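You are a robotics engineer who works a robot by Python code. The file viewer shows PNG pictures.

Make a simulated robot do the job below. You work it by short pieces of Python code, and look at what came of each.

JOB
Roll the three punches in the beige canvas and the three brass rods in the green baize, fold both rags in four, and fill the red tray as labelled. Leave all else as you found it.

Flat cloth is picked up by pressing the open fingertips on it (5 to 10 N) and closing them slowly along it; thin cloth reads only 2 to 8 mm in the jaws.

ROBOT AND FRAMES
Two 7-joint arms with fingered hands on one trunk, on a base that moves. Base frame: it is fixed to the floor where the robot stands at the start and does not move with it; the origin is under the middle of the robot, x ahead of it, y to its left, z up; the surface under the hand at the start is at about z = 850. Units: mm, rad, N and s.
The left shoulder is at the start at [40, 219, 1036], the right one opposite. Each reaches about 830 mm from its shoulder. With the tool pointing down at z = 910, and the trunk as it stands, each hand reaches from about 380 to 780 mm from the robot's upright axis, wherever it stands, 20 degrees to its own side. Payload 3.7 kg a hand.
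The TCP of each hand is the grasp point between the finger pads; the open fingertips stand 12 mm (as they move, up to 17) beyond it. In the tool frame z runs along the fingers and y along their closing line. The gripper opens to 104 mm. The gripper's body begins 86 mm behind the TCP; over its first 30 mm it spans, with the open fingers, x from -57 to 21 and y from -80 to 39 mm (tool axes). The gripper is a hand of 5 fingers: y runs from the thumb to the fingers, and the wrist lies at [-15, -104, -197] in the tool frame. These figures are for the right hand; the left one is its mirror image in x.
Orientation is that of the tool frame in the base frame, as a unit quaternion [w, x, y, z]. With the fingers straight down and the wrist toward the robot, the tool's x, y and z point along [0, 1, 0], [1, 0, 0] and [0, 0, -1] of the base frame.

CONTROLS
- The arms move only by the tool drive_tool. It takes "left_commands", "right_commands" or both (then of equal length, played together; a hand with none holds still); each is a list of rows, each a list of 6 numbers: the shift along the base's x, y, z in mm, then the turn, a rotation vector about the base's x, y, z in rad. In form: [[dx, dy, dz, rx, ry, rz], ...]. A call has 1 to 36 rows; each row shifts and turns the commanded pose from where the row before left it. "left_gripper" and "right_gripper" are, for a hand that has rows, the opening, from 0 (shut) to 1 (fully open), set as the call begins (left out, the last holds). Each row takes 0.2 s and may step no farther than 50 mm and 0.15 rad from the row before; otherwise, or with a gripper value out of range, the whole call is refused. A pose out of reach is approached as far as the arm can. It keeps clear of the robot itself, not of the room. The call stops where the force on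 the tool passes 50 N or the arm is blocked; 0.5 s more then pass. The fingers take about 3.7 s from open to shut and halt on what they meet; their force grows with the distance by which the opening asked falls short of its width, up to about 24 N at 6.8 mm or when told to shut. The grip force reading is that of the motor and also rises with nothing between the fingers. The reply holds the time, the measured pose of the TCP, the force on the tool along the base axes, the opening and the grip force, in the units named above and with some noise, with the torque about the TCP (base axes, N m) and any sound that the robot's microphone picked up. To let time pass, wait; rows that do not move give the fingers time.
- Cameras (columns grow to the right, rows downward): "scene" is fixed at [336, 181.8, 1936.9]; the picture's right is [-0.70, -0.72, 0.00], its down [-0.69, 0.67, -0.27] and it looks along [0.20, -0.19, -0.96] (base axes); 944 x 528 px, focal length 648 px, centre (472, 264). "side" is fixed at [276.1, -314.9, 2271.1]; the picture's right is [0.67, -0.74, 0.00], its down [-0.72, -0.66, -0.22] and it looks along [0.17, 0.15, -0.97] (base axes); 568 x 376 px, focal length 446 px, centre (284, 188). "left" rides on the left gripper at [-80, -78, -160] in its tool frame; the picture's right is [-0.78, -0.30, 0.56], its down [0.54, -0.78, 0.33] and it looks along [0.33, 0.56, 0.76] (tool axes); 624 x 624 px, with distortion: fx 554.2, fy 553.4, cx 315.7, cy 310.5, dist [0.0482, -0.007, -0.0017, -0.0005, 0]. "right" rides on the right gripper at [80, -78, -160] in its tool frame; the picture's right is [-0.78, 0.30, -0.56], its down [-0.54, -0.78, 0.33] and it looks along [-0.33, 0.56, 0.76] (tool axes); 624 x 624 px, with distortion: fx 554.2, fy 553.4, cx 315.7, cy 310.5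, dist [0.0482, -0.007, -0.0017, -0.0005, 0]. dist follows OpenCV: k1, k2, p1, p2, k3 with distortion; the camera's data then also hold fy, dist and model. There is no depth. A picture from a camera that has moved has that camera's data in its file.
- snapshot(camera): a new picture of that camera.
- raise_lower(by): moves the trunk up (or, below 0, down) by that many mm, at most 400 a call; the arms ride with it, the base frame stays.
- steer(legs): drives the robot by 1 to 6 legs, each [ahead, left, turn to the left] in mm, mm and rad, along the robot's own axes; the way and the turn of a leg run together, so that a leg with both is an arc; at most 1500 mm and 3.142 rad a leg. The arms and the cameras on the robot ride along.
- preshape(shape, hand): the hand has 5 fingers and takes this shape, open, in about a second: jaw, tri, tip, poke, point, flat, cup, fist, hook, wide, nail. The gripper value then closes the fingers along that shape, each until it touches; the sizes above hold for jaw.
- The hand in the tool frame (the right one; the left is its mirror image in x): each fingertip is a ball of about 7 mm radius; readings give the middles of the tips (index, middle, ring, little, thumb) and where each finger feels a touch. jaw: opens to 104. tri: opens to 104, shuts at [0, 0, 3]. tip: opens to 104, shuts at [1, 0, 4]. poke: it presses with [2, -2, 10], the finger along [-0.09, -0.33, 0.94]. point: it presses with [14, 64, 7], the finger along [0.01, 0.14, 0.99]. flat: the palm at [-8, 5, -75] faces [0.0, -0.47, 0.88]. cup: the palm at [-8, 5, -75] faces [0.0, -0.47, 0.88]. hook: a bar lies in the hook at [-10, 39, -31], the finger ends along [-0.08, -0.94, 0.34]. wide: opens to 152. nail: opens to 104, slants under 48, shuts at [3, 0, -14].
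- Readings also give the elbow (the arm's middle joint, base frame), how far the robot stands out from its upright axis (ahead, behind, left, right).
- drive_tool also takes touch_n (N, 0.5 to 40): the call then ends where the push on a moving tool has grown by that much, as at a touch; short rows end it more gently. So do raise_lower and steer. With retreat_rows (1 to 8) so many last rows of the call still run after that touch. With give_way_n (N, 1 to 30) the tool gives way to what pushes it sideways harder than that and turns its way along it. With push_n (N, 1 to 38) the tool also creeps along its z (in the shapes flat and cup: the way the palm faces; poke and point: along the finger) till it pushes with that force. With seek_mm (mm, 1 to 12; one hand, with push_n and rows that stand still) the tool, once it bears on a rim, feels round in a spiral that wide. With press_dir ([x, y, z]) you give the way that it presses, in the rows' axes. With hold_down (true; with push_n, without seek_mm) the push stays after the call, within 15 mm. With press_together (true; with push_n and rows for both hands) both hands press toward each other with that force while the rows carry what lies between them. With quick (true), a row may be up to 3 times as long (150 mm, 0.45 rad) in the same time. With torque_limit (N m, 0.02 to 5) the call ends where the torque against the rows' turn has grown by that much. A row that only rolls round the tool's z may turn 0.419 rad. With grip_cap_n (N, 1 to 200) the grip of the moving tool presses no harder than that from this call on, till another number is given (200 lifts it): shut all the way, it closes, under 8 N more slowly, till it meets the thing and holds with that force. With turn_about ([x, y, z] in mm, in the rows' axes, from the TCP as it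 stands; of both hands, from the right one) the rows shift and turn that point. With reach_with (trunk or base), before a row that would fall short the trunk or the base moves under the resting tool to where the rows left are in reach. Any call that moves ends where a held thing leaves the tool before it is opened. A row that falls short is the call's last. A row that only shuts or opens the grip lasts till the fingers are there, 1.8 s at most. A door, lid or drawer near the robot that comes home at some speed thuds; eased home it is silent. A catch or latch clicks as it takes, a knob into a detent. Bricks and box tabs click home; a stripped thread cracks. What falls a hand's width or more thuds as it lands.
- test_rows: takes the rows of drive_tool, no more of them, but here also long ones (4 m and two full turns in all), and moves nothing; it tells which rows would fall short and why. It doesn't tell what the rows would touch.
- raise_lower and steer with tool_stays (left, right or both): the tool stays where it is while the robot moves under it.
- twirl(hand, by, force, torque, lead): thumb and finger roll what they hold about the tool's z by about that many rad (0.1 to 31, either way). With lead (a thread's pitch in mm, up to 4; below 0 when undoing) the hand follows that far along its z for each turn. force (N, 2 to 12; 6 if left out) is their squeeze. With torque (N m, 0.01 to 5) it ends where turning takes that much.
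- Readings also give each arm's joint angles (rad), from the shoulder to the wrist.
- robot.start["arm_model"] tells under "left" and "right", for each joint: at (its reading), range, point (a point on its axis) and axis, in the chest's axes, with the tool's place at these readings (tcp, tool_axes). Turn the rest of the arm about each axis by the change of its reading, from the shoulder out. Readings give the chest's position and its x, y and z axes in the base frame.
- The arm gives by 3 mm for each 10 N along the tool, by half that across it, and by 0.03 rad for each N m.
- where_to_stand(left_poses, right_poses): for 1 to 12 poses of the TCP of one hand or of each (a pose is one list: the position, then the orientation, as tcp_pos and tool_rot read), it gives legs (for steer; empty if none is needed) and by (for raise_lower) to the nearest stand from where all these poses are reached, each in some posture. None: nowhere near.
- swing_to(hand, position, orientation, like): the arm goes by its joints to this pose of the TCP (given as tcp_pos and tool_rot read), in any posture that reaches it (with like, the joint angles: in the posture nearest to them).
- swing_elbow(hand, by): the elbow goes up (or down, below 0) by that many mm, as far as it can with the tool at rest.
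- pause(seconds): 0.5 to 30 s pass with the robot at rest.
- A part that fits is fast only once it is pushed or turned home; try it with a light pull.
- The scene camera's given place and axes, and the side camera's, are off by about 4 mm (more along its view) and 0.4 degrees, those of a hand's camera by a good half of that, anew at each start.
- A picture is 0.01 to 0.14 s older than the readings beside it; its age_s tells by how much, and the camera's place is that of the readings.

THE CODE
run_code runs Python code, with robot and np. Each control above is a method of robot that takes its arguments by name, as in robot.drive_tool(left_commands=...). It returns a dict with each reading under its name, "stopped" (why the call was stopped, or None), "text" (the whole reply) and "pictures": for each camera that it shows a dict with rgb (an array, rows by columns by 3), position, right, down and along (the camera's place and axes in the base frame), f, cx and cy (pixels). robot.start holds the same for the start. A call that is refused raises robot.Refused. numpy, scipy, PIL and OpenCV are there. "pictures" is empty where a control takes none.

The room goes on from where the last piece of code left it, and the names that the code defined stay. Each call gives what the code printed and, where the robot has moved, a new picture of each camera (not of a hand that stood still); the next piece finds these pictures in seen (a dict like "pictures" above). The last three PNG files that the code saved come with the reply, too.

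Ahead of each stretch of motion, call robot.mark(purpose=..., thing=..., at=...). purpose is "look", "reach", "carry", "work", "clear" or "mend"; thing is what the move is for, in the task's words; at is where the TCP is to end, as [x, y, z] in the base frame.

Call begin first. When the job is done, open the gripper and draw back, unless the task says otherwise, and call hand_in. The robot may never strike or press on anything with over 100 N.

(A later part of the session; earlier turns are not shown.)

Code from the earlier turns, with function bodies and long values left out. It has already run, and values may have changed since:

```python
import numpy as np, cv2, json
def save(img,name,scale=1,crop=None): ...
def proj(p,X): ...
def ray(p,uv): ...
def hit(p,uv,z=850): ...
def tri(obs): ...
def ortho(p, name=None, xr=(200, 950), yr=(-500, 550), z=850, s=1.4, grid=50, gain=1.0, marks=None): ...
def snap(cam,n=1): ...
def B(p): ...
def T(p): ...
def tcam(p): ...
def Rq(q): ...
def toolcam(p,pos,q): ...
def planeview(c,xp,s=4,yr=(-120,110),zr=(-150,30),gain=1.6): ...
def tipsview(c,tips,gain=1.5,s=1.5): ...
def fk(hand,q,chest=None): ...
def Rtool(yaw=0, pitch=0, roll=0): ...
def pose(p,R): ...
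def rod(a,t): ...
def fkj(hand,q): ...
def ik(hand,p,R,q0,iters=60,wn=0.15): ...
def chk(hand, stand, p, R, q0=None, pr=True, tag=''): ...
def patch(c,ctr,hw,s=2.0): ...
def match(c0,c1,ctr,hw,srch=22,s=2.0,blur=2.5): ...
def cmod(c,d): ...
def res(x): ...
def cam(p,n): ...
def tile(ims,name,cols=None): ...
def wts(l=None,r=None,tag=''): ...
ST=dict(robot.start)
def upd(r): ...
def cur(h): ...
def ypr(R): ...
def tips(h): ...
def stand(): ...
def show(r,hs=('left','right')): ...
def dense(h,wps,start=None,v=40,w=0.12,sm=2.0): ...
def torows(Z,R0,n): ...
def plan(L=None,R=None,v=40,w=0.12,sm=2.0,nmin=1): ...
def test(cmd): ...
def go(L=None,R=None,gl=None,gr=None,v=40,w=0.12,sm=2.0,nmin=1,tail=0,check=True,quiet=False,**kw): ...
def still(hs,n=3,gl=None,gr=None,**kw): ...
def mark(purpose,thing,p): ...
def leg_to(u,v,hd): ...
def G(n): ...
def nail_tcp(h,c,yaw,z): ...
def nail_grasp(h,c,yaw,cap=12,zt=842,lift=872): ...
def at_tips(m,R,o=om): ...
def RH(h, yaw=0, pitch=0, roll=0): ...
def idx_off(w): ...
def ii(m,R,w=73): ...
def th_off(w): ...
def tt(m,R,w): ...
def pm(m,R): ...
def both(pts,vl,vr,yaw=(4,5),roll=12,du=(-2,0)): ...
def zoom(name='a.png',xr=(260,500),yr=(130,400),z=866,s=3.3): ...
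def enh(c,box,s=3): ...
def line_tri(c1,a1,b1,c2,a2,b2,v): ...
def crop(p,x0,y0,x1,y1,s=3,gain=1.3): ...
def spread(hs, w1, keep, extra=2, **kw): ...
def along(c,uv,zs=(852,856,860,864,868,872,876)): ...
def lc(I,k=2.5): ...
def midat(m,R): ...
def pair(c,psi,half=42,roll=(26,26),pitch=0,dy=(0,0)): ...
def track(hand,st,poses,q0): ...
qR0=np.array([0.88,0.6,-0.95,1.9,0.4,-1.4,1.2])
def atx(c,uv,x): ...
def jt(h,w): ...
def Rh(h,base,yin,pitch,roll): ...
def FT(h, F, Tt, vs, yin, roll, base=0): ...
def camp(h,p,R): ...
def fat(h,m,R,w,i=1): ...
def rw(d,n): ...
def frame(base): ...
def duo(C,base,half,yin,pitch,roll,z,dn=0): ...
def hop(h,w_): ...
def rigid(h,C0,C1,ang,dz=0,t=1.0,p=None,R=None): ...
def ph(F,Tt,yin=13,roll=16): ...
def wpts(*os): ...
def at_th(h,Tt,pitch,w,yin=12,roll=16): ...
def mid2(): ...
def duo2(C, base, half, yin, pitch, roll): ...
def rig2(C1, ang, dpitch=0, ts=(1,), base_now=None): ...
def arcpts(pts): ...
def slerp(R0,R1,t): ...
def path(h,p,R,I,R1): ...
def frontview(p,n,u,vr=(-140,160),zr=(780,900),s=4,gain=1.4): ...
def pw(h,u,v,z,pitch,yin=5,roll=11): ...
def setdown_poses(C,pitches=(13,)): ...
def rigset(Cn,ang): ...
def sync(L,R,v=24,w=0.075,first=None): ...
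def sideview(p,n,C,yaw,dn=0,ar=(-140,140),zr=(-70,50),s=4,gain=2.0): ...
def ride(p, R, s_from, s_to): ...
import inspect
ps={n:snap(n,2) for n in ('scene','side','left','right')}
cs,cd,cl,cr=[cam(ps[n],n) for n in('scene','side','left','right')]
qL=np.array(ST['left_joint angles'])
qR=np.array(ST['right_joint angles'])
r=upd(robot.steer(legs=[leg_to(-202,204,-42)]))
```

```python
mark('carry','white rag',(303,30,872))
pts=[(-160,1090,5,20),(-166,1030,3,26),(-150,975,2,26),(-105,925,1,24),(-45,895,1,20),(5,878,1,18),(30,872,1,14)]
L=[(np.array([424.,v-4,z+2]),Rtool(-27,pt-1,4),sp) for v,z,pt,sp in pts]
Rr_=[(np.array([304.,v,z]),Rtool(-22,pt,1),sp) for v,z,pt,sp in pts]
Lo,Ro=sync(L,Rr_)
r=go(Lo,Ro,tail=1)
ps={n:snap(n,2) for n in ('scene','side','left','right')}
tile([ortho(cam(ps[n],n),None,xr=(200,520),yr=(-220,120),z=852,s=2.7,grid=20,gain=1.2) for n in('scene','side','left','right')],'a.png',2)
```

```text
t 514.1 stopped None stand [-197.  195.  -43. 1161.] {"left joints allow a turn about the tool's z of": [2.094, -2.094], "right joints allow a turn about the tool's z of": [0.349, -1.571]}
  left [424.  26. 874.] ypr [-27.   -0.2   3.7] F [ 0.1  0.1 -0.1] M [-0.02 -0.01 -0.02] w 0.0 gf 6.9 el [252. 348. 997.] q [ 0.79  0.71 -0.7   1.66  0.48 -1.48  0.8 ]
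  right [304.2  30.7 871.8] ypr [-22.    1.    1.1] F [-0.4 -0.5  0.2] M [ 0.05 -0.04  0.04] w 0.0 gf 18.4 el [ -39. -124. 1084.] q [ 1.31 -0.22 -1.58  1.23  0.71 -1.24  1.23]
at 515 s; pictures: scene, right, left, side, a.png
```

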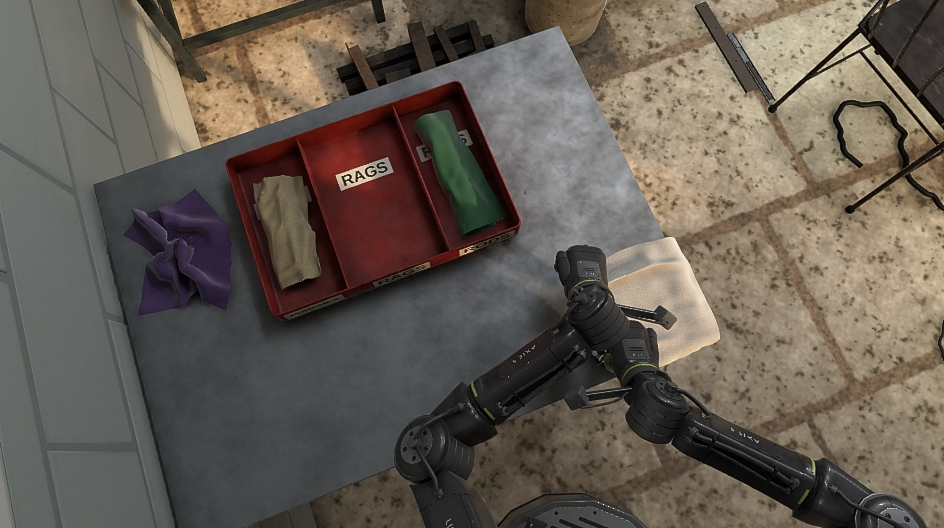

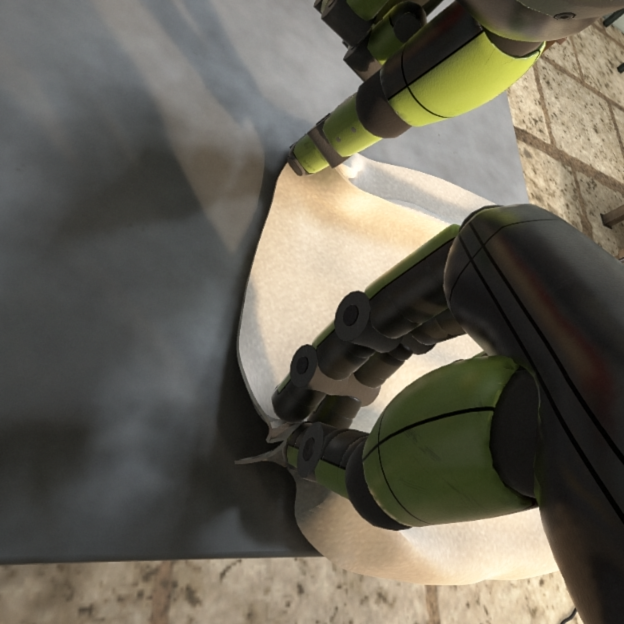

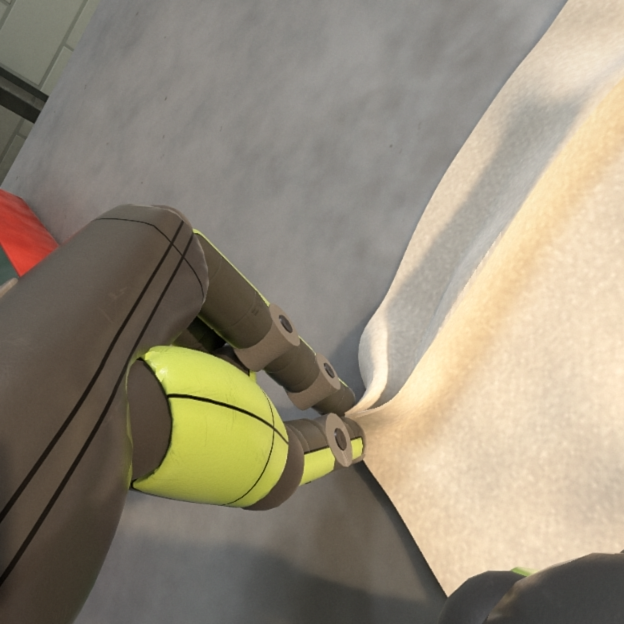

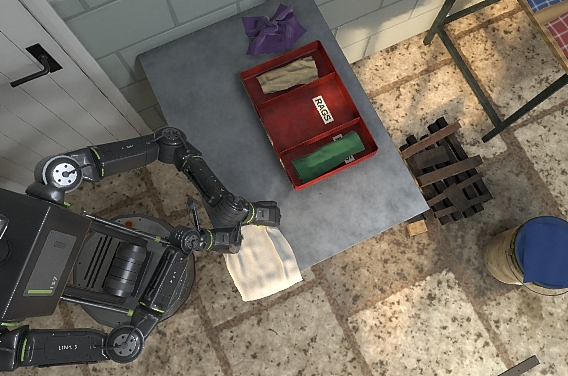

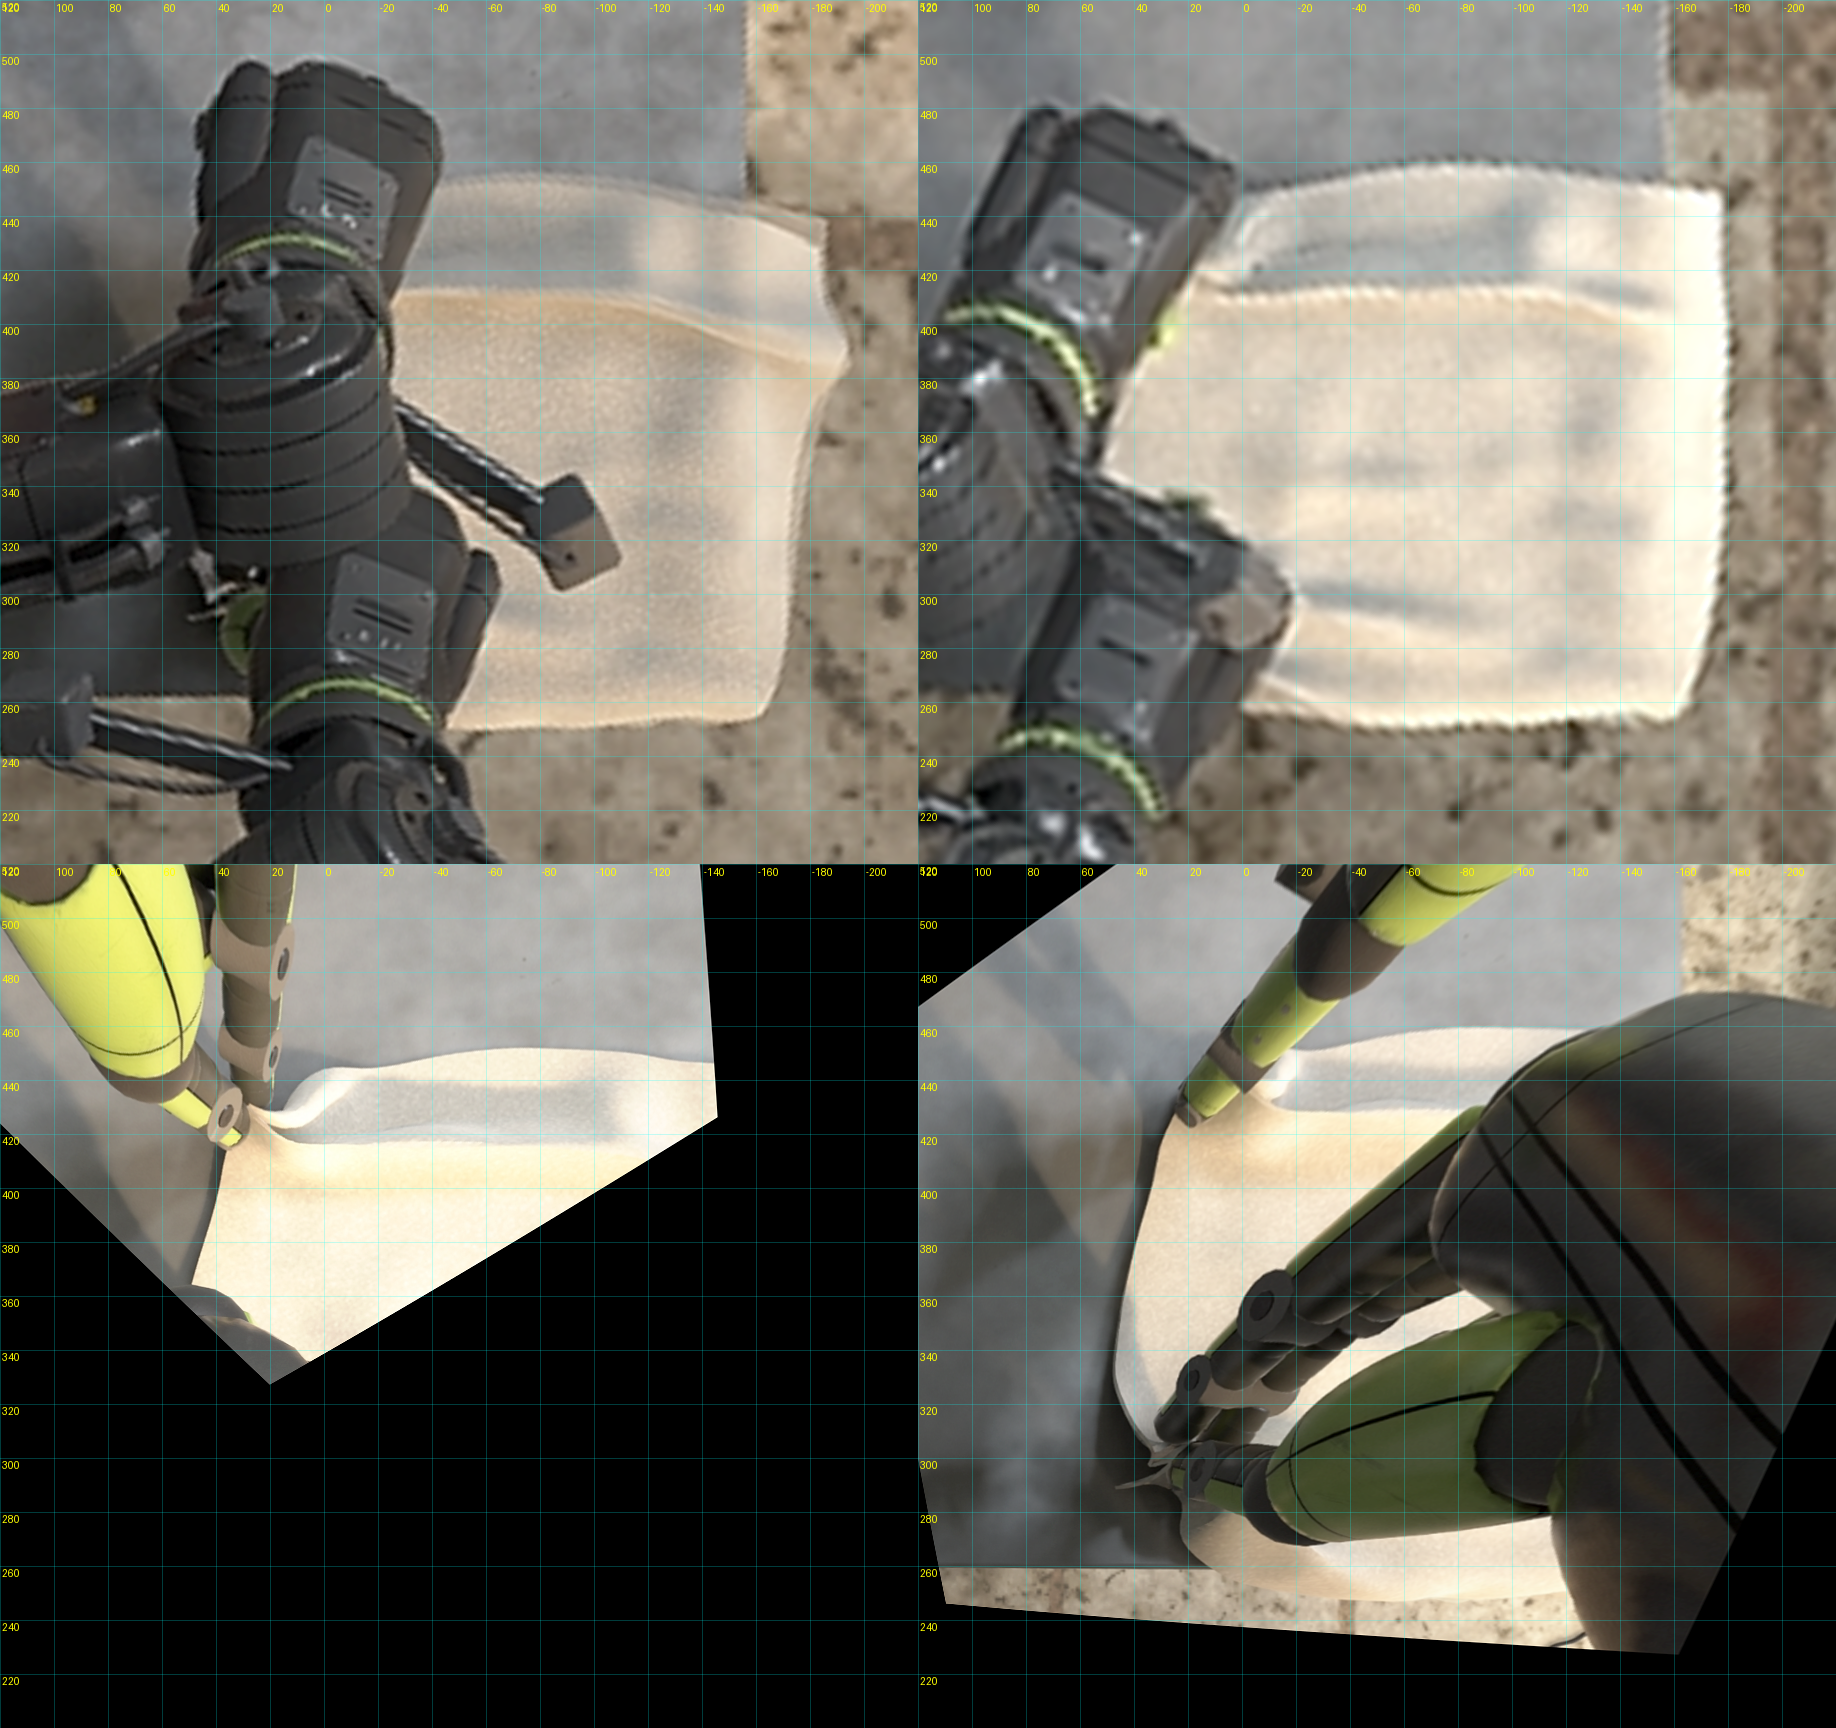

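```python
mark('work','white rag',(290,38,862))
r=go([(np.array([424.,29,864.]),Rtool(-27,-0.5,3),6)],[(np.array([303.,34,863.]),Rtool(-21,1,1),6)],tail=1,quiet=True)
cmd={}
for h,keep,w1 in(('left',-1,40),('right',1,34)):
    p,R=cur(h); d=-keep*w1/2*R[:,1]; d[2]=0
    cmd[h+'_commands']=[[0.]*6]*2+rw(d,7)+[[0.]*6]*1; cmd[h+'_gripper']=w1/104
r=upd(robot.drive_tool(left_commands=[[0.]*6]*3,right_commands=[[0.]*6]*3,push_n=4,press_dir=[0,0,-1])); show(r)
for h in('left','right'): cmd[h+'_commands']=cmd[h+'_commands'][2:]
r=upd(robot.drive_tool(**cmd,push_n=4,press_dir=[0,0,-1])); show(r)
print(np.round(tips('right')[[0,1,4]],1),np.round(tips('left')[[0,4]],1))
ps={n:snap(n,2) for n in ('scene','side','left','right')}
tile([ortho(cam(ps[n],n),None,xr=(200,520),yr=(-220,120),z=852,s=2.7,grid=20,gain=1.2) for n in('scene','side','left','right')],'a.png',2)
```

```text
t 517.4 stopped None stand [-197.  195.  -43. 1161.] {'left_mean force': [0.19, -0.05, 2.67], 'right_mean force': [-0.81, -0.48, 3.48], "left joints allow a turn about the tool's z of": [2.094, -1.047], "right joints allow a turn about the tool's z of": [0.349, -1.571]}
  left [424.4  29.2 863.8] ypr [-27.   -0.2   3.1] F [0.1 0.3 3.7] M [-0.02  0.06 -0.03] w 0.0 gf 14.9 el [249. 353. 994.] q [ 0.77  0.71 -0.7   1.66  0.48 -1.45  0.81]
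  right [303.2  33.6 863.8] ypr [-21.1   0.8   1. ] F [-0.7 -0.6  3.7] M [ 0.06 -0.02  0.04] w 0.0 gf 17.3 el [ -40. -122. 1080.] q [ 1.3  -0.23 -1.59  1.23  0.7  -1.23  1.22]
t 519.5 stopped None stand [-197.  195.  -43. 1161.] {"left joints allow a turn about the tool's z of": [1.92, -1.222], "right joints allow a turn about the tool's z of": [0.524, -1.745]}
  left [443.3  19.2 861.4] ypr [-26.9   0.    3. ] F [ 1.5 -0.9  6.7] M [ 0.07  0.2  -0.01] w 29.7 gf 0.0 el [251. 339. 996.] q [ 0.8   0.68 -0.7   1.55  0.48 -1.4   0.76]
  right [286.2  40.6 861.4] ypr [-21.1   0.9   1.1] F [-1.  -0.5  4.8] M [0.09 0.05 0.04] w 34.3 gf 0.2 el [ -44. -129. 1075.] q [ 1.29 -0.2  -1.6   1.32  0.67 -1.27  1.26]
[[312.3  39.5 857.9]
 [305.5  23.5 856.4]
 [262.2  50.2 858. ]] [[464.2   8.6 857.8]
 [424.6  27.4 859.7]]
at 520 s; pictures: scene, right, left, side, a.png
```

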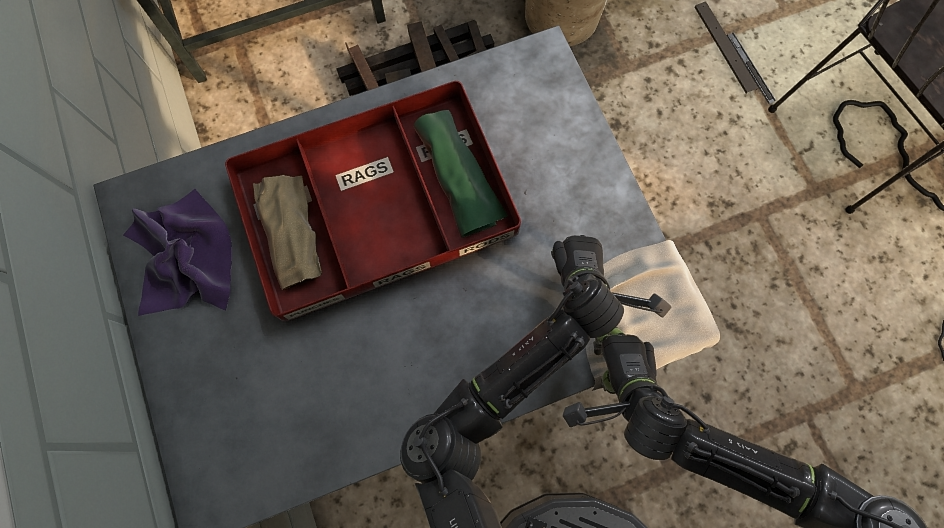

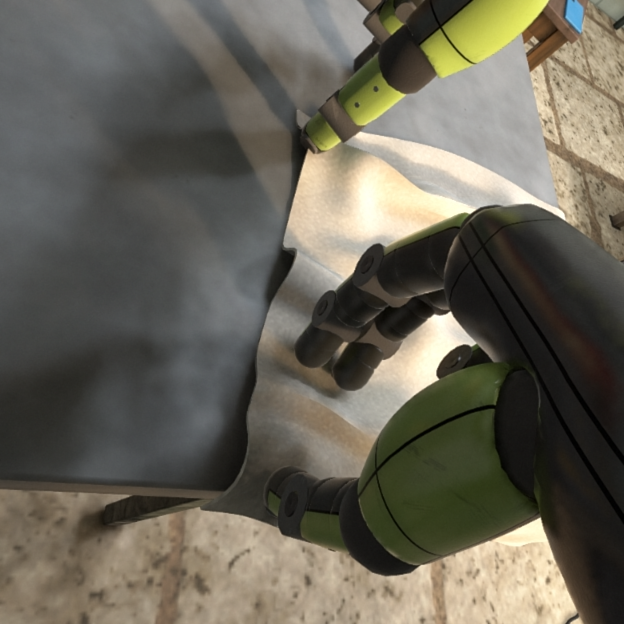

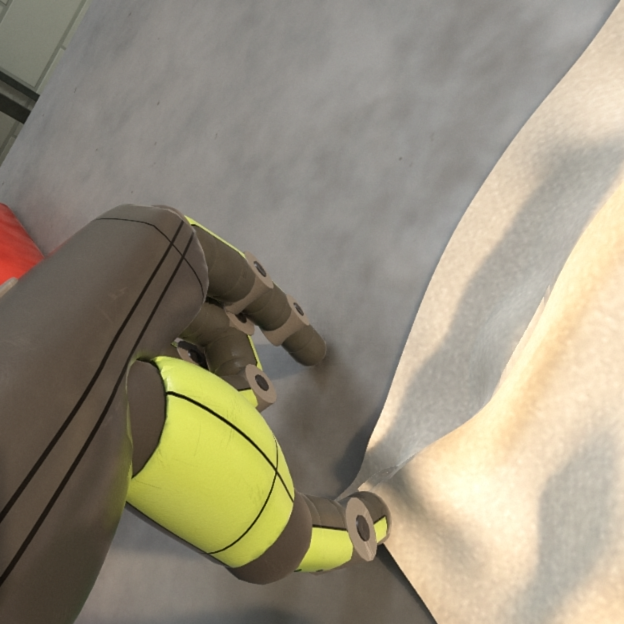

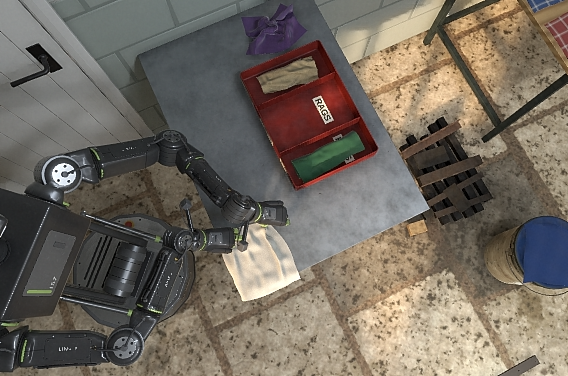

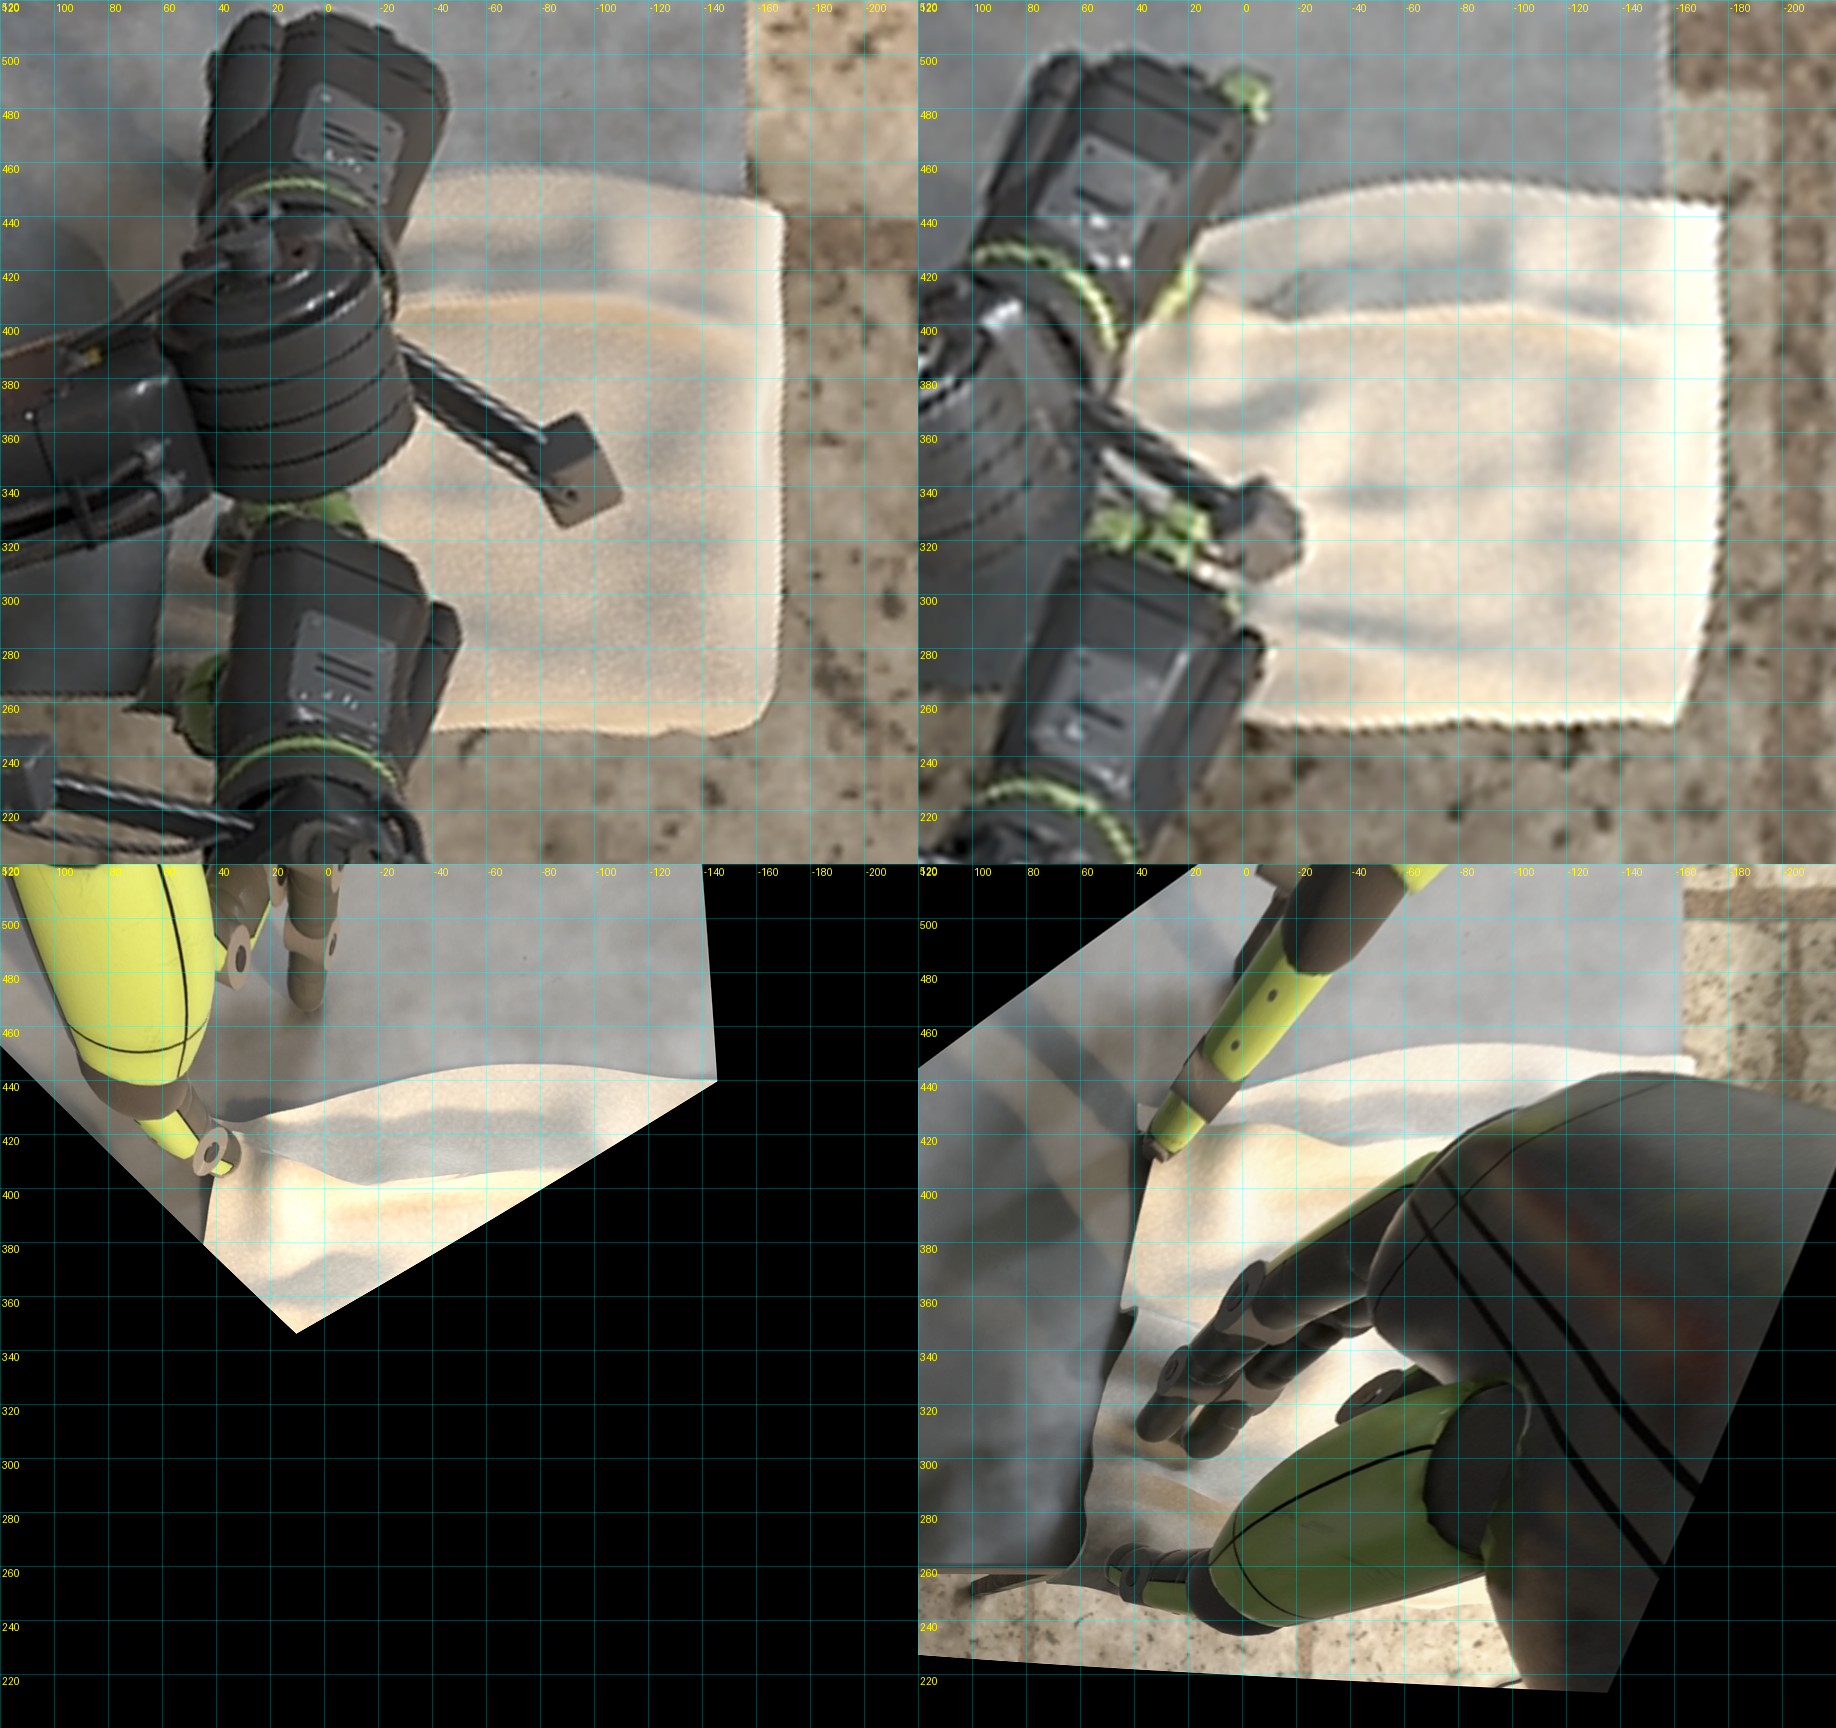

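```python
pl,Rl=cur('left'); pr_,Rr=cur('right')
tl=tips('left')[4]; tr=tips('right')[4]
ol=Rl.T@(tl-pl); orr=Rr.T@(tr-pr_)
R1=Rtool(-21,7,1); L1=Rtool(-25,6,3)
mark('work','white rag',tl+[30,8,0]-L1@ol)
Rw=[(tr+[2,0,0]-R1@orr,R1,-2),(tr+[2,0,0]-R1@orr,R1,-5)]
Lw=[(tl+[0,0,0.5]-L1@ol,L1,-2),(tl+[30,8,0.5]-L1@ol,L1,-5)]
r=go(Lw,Rw,tail=1,sm=1.0,push_n=4,press_dir=[0,0,-1])
print(np.round(tips('right')[[0,1,4]],1),np.round(tips('left')[[0,4]],1))
ps={n:snap(n,2) for n in ('scene','side','left','right')}
tile([ortho(cam(ps[n],n),None,xr=(200,520),yr=(-220,120),z=852,s=2.7,grid=20,gain=1.2) for n in('scene','side','left','right')],'a.png',2)
```

```text
t 522.5 stopped None stand [-197.  195.  -43. 1161.] {"left joints allow a turn about the tool's z of": [1.92, -1.92], "right joints allow a turn about the tool's z of": [0.524, -1.92]}
  left [471.6  27.9 865. ] ypr [-24.9   5.3   3. ] F [-0.5 -0.3  3.8] M [ 0.02  0.15 -0.01] w 40.9 gf 0.1 el [250. 350. 996.] q [ 0.78  0.71 -0.68  1.54  0.41 -1.32  0.79]
  right [288.   40.5 864.4] ypr [-21.    6.9   1. ] F [-0.6 -0.4  5.6] M [0.09 0.02 0.05] w 33.6 gf 0.0 el [ -49. -136. 1071.] q [ 1.28 -0.18 -1.63  1.4   0.54 -1.26  1.35]
[[314.4  39.4 863.6]
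 [307.7  23.3 862. ]
 [264.2  49.4 858.6]] [[496.   17.  863.5]
 [445.7  40.1 859.4]]
at 523 s; pictures: scene, right, left, side, a.png
```

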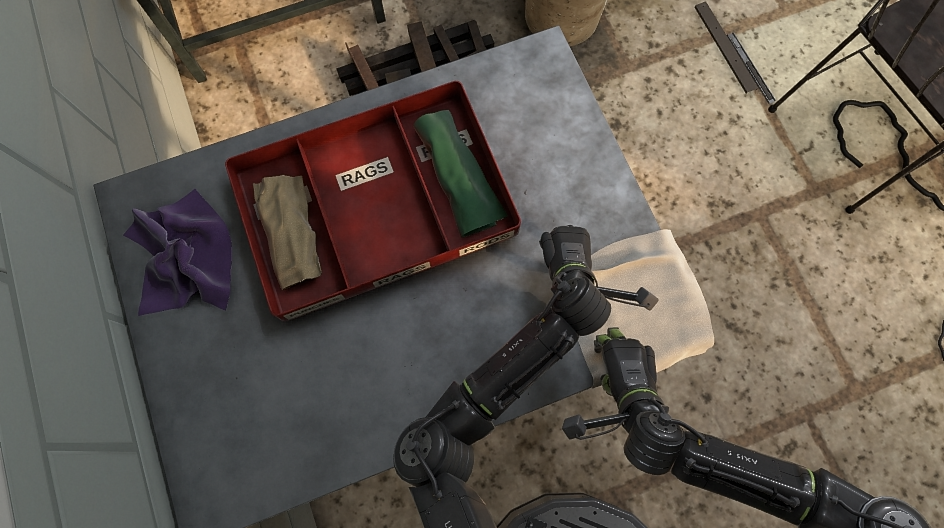

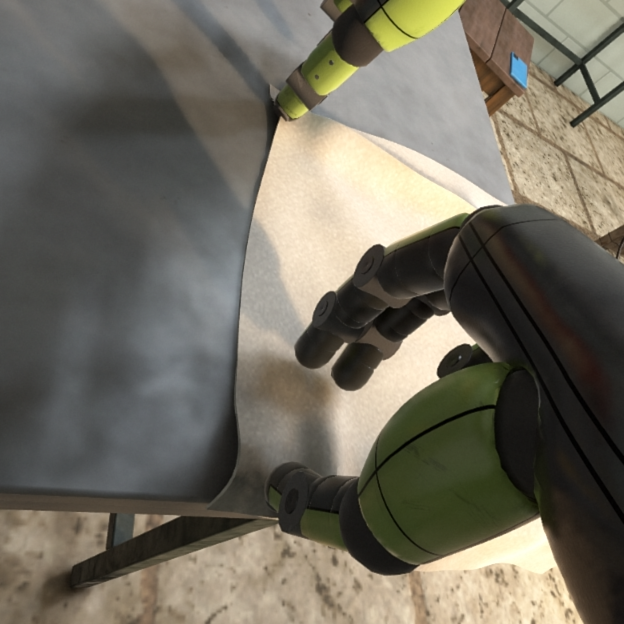

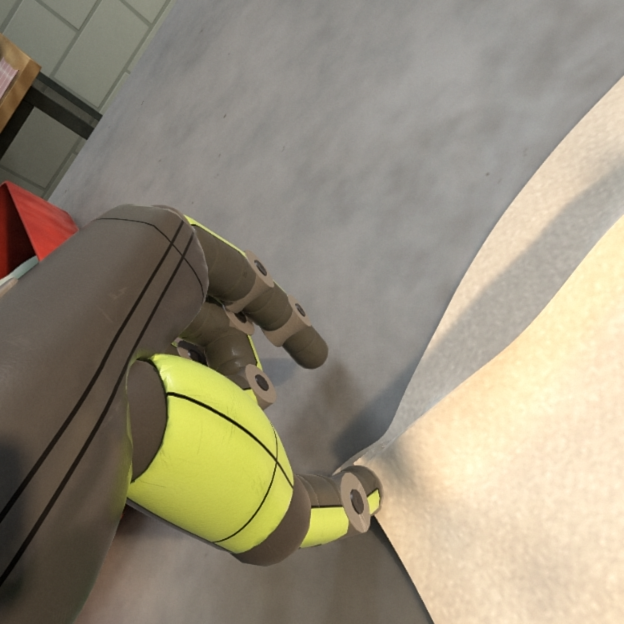

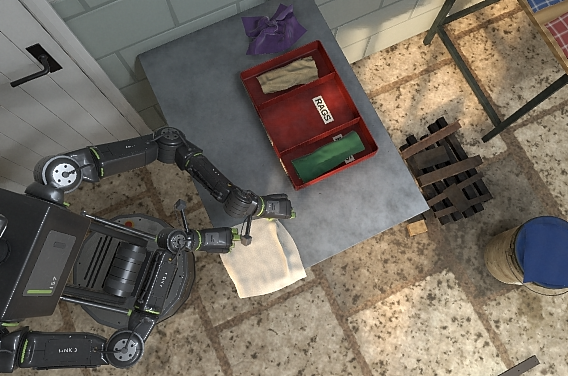

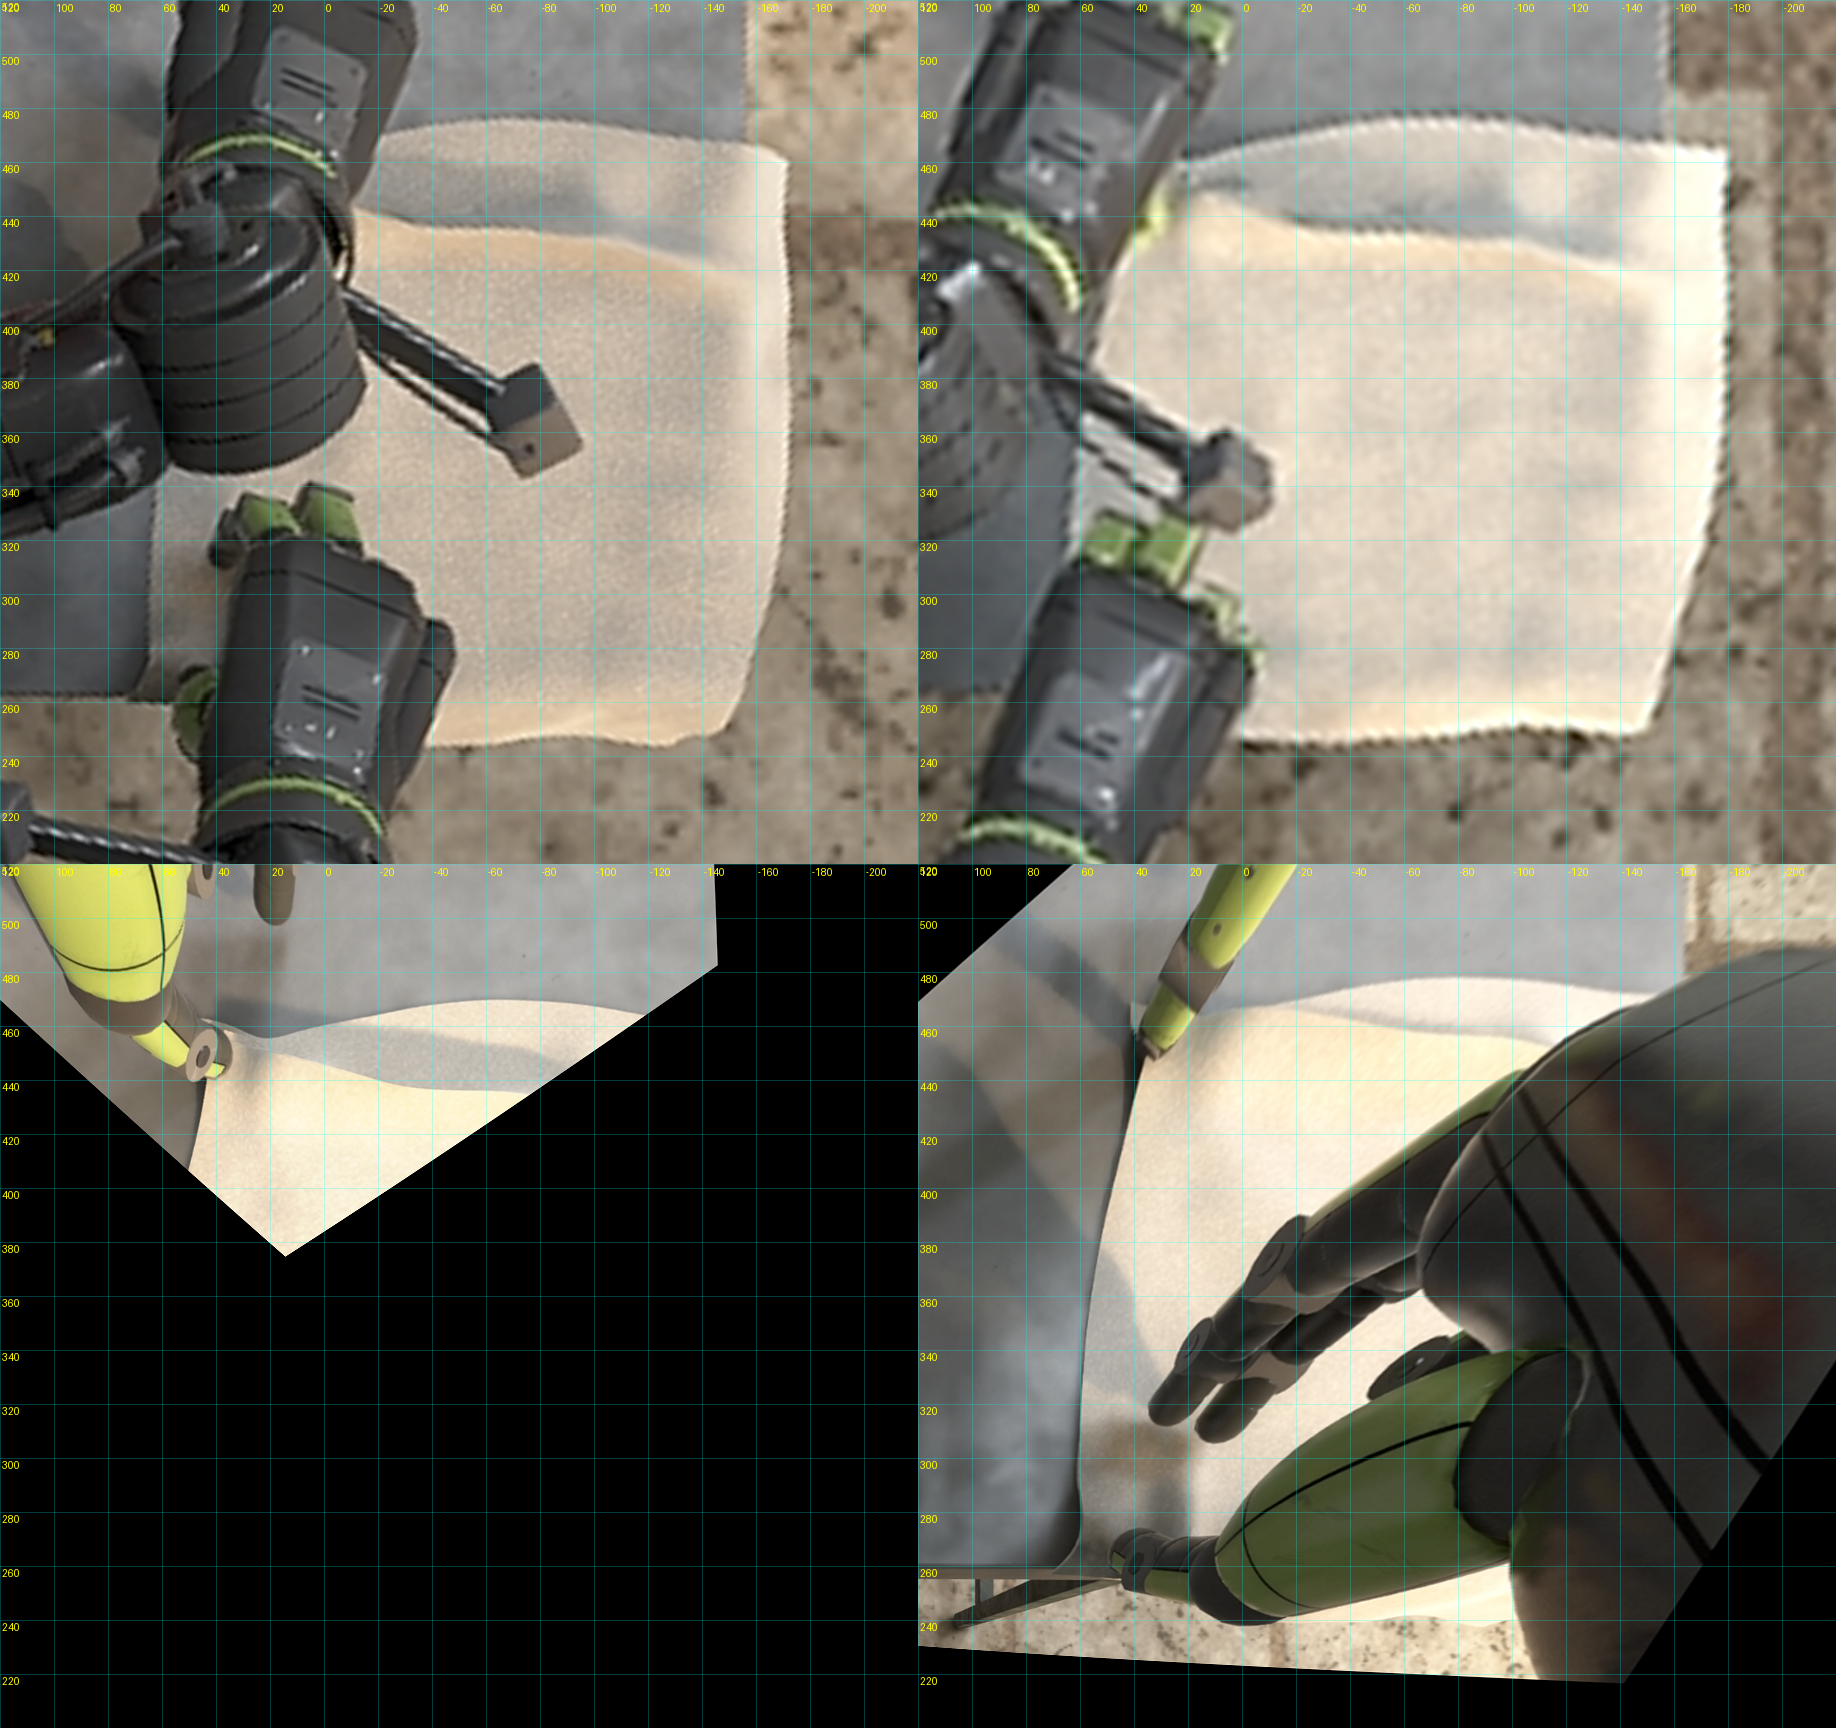

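```python
s0=stand(); s1=(-185,-45,0,1160)
tL=ride((235,60,925),RH('left',3,35,6),s0,s1); tR=ride((235,-150,925),RH('right',3,35,6),s0,s1)
print(tL[0],tR[0])
pl,Rl=cur('left'); pr_,Rr=cur('right')
Lw=[(pl+[0,0,22],Rl,14),(np.array([400,35,935.]),slerp(Rl,tL[1],0.25),34),(tL[0],tL[1],42)]
Rw=[(pr_+[-3,0,22],Rr,14),(np.array([215,0,932.]),slerp(Rr,tR[1],0.25),34),(tR[0],tR[1],42)]
Lo,Ro=sync(Lw,Rw,w=0.11)
for a,b in zip(Lw,Rw): print(np.round(camp('left',a[0],a[1])),np.round(camp('right',b[0],b[1])))
mark('clear','white rag',tL[0])
r=go(Lo,Ro,gl=0.5,gr=0.7)
zoom('a.png',xr=(200,520),yr=(-220,120),z=852,s=2.8)
```

```text
[182.26458216 -14.14641001 925.        ] [  39.19161445 -167.86734518  925.        ]
[ 351.  -13. 1035.] [ 222.  147. 1037.]
[ 264.   22. 1075.] [ 144.  118. 1070.]
[  26.   57. 1017.] [ -43.  -17. 1017.]
t 526.0 stopped None stand [-197.  195.  -43. 1161.] {"left joints allow a turn about the tool's z of": [5.585, -1.396], "right joints allow a turn about the tool's z of": [0.524, -1.571]}
  left [183.2 -12.7 922.2] ypr [-45.7  35.3  -6. ] F [-0.5 -0.1 -1.8] M [-0.21 -0.18  0.12] w 52.5 gf 0.0 el [174. 410. 923.] q [ 0.31  0.69 -0.92  2.46 -0.38 -1.3   1.13]
  right [  39.9 -169.3  922.2] ypr [-39.7  35.2   5.8] F [-0.6 -0.2  0.7] M [0.04 0.04 0.07] w 73.5 gf 0.0 el [-308. -298. 1082.] q [ 1.24  0.83 -1.9   2.46 -0.29 -1.54  1.82]
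at 526 s; pictures: scene, right, left, side, a.png
```

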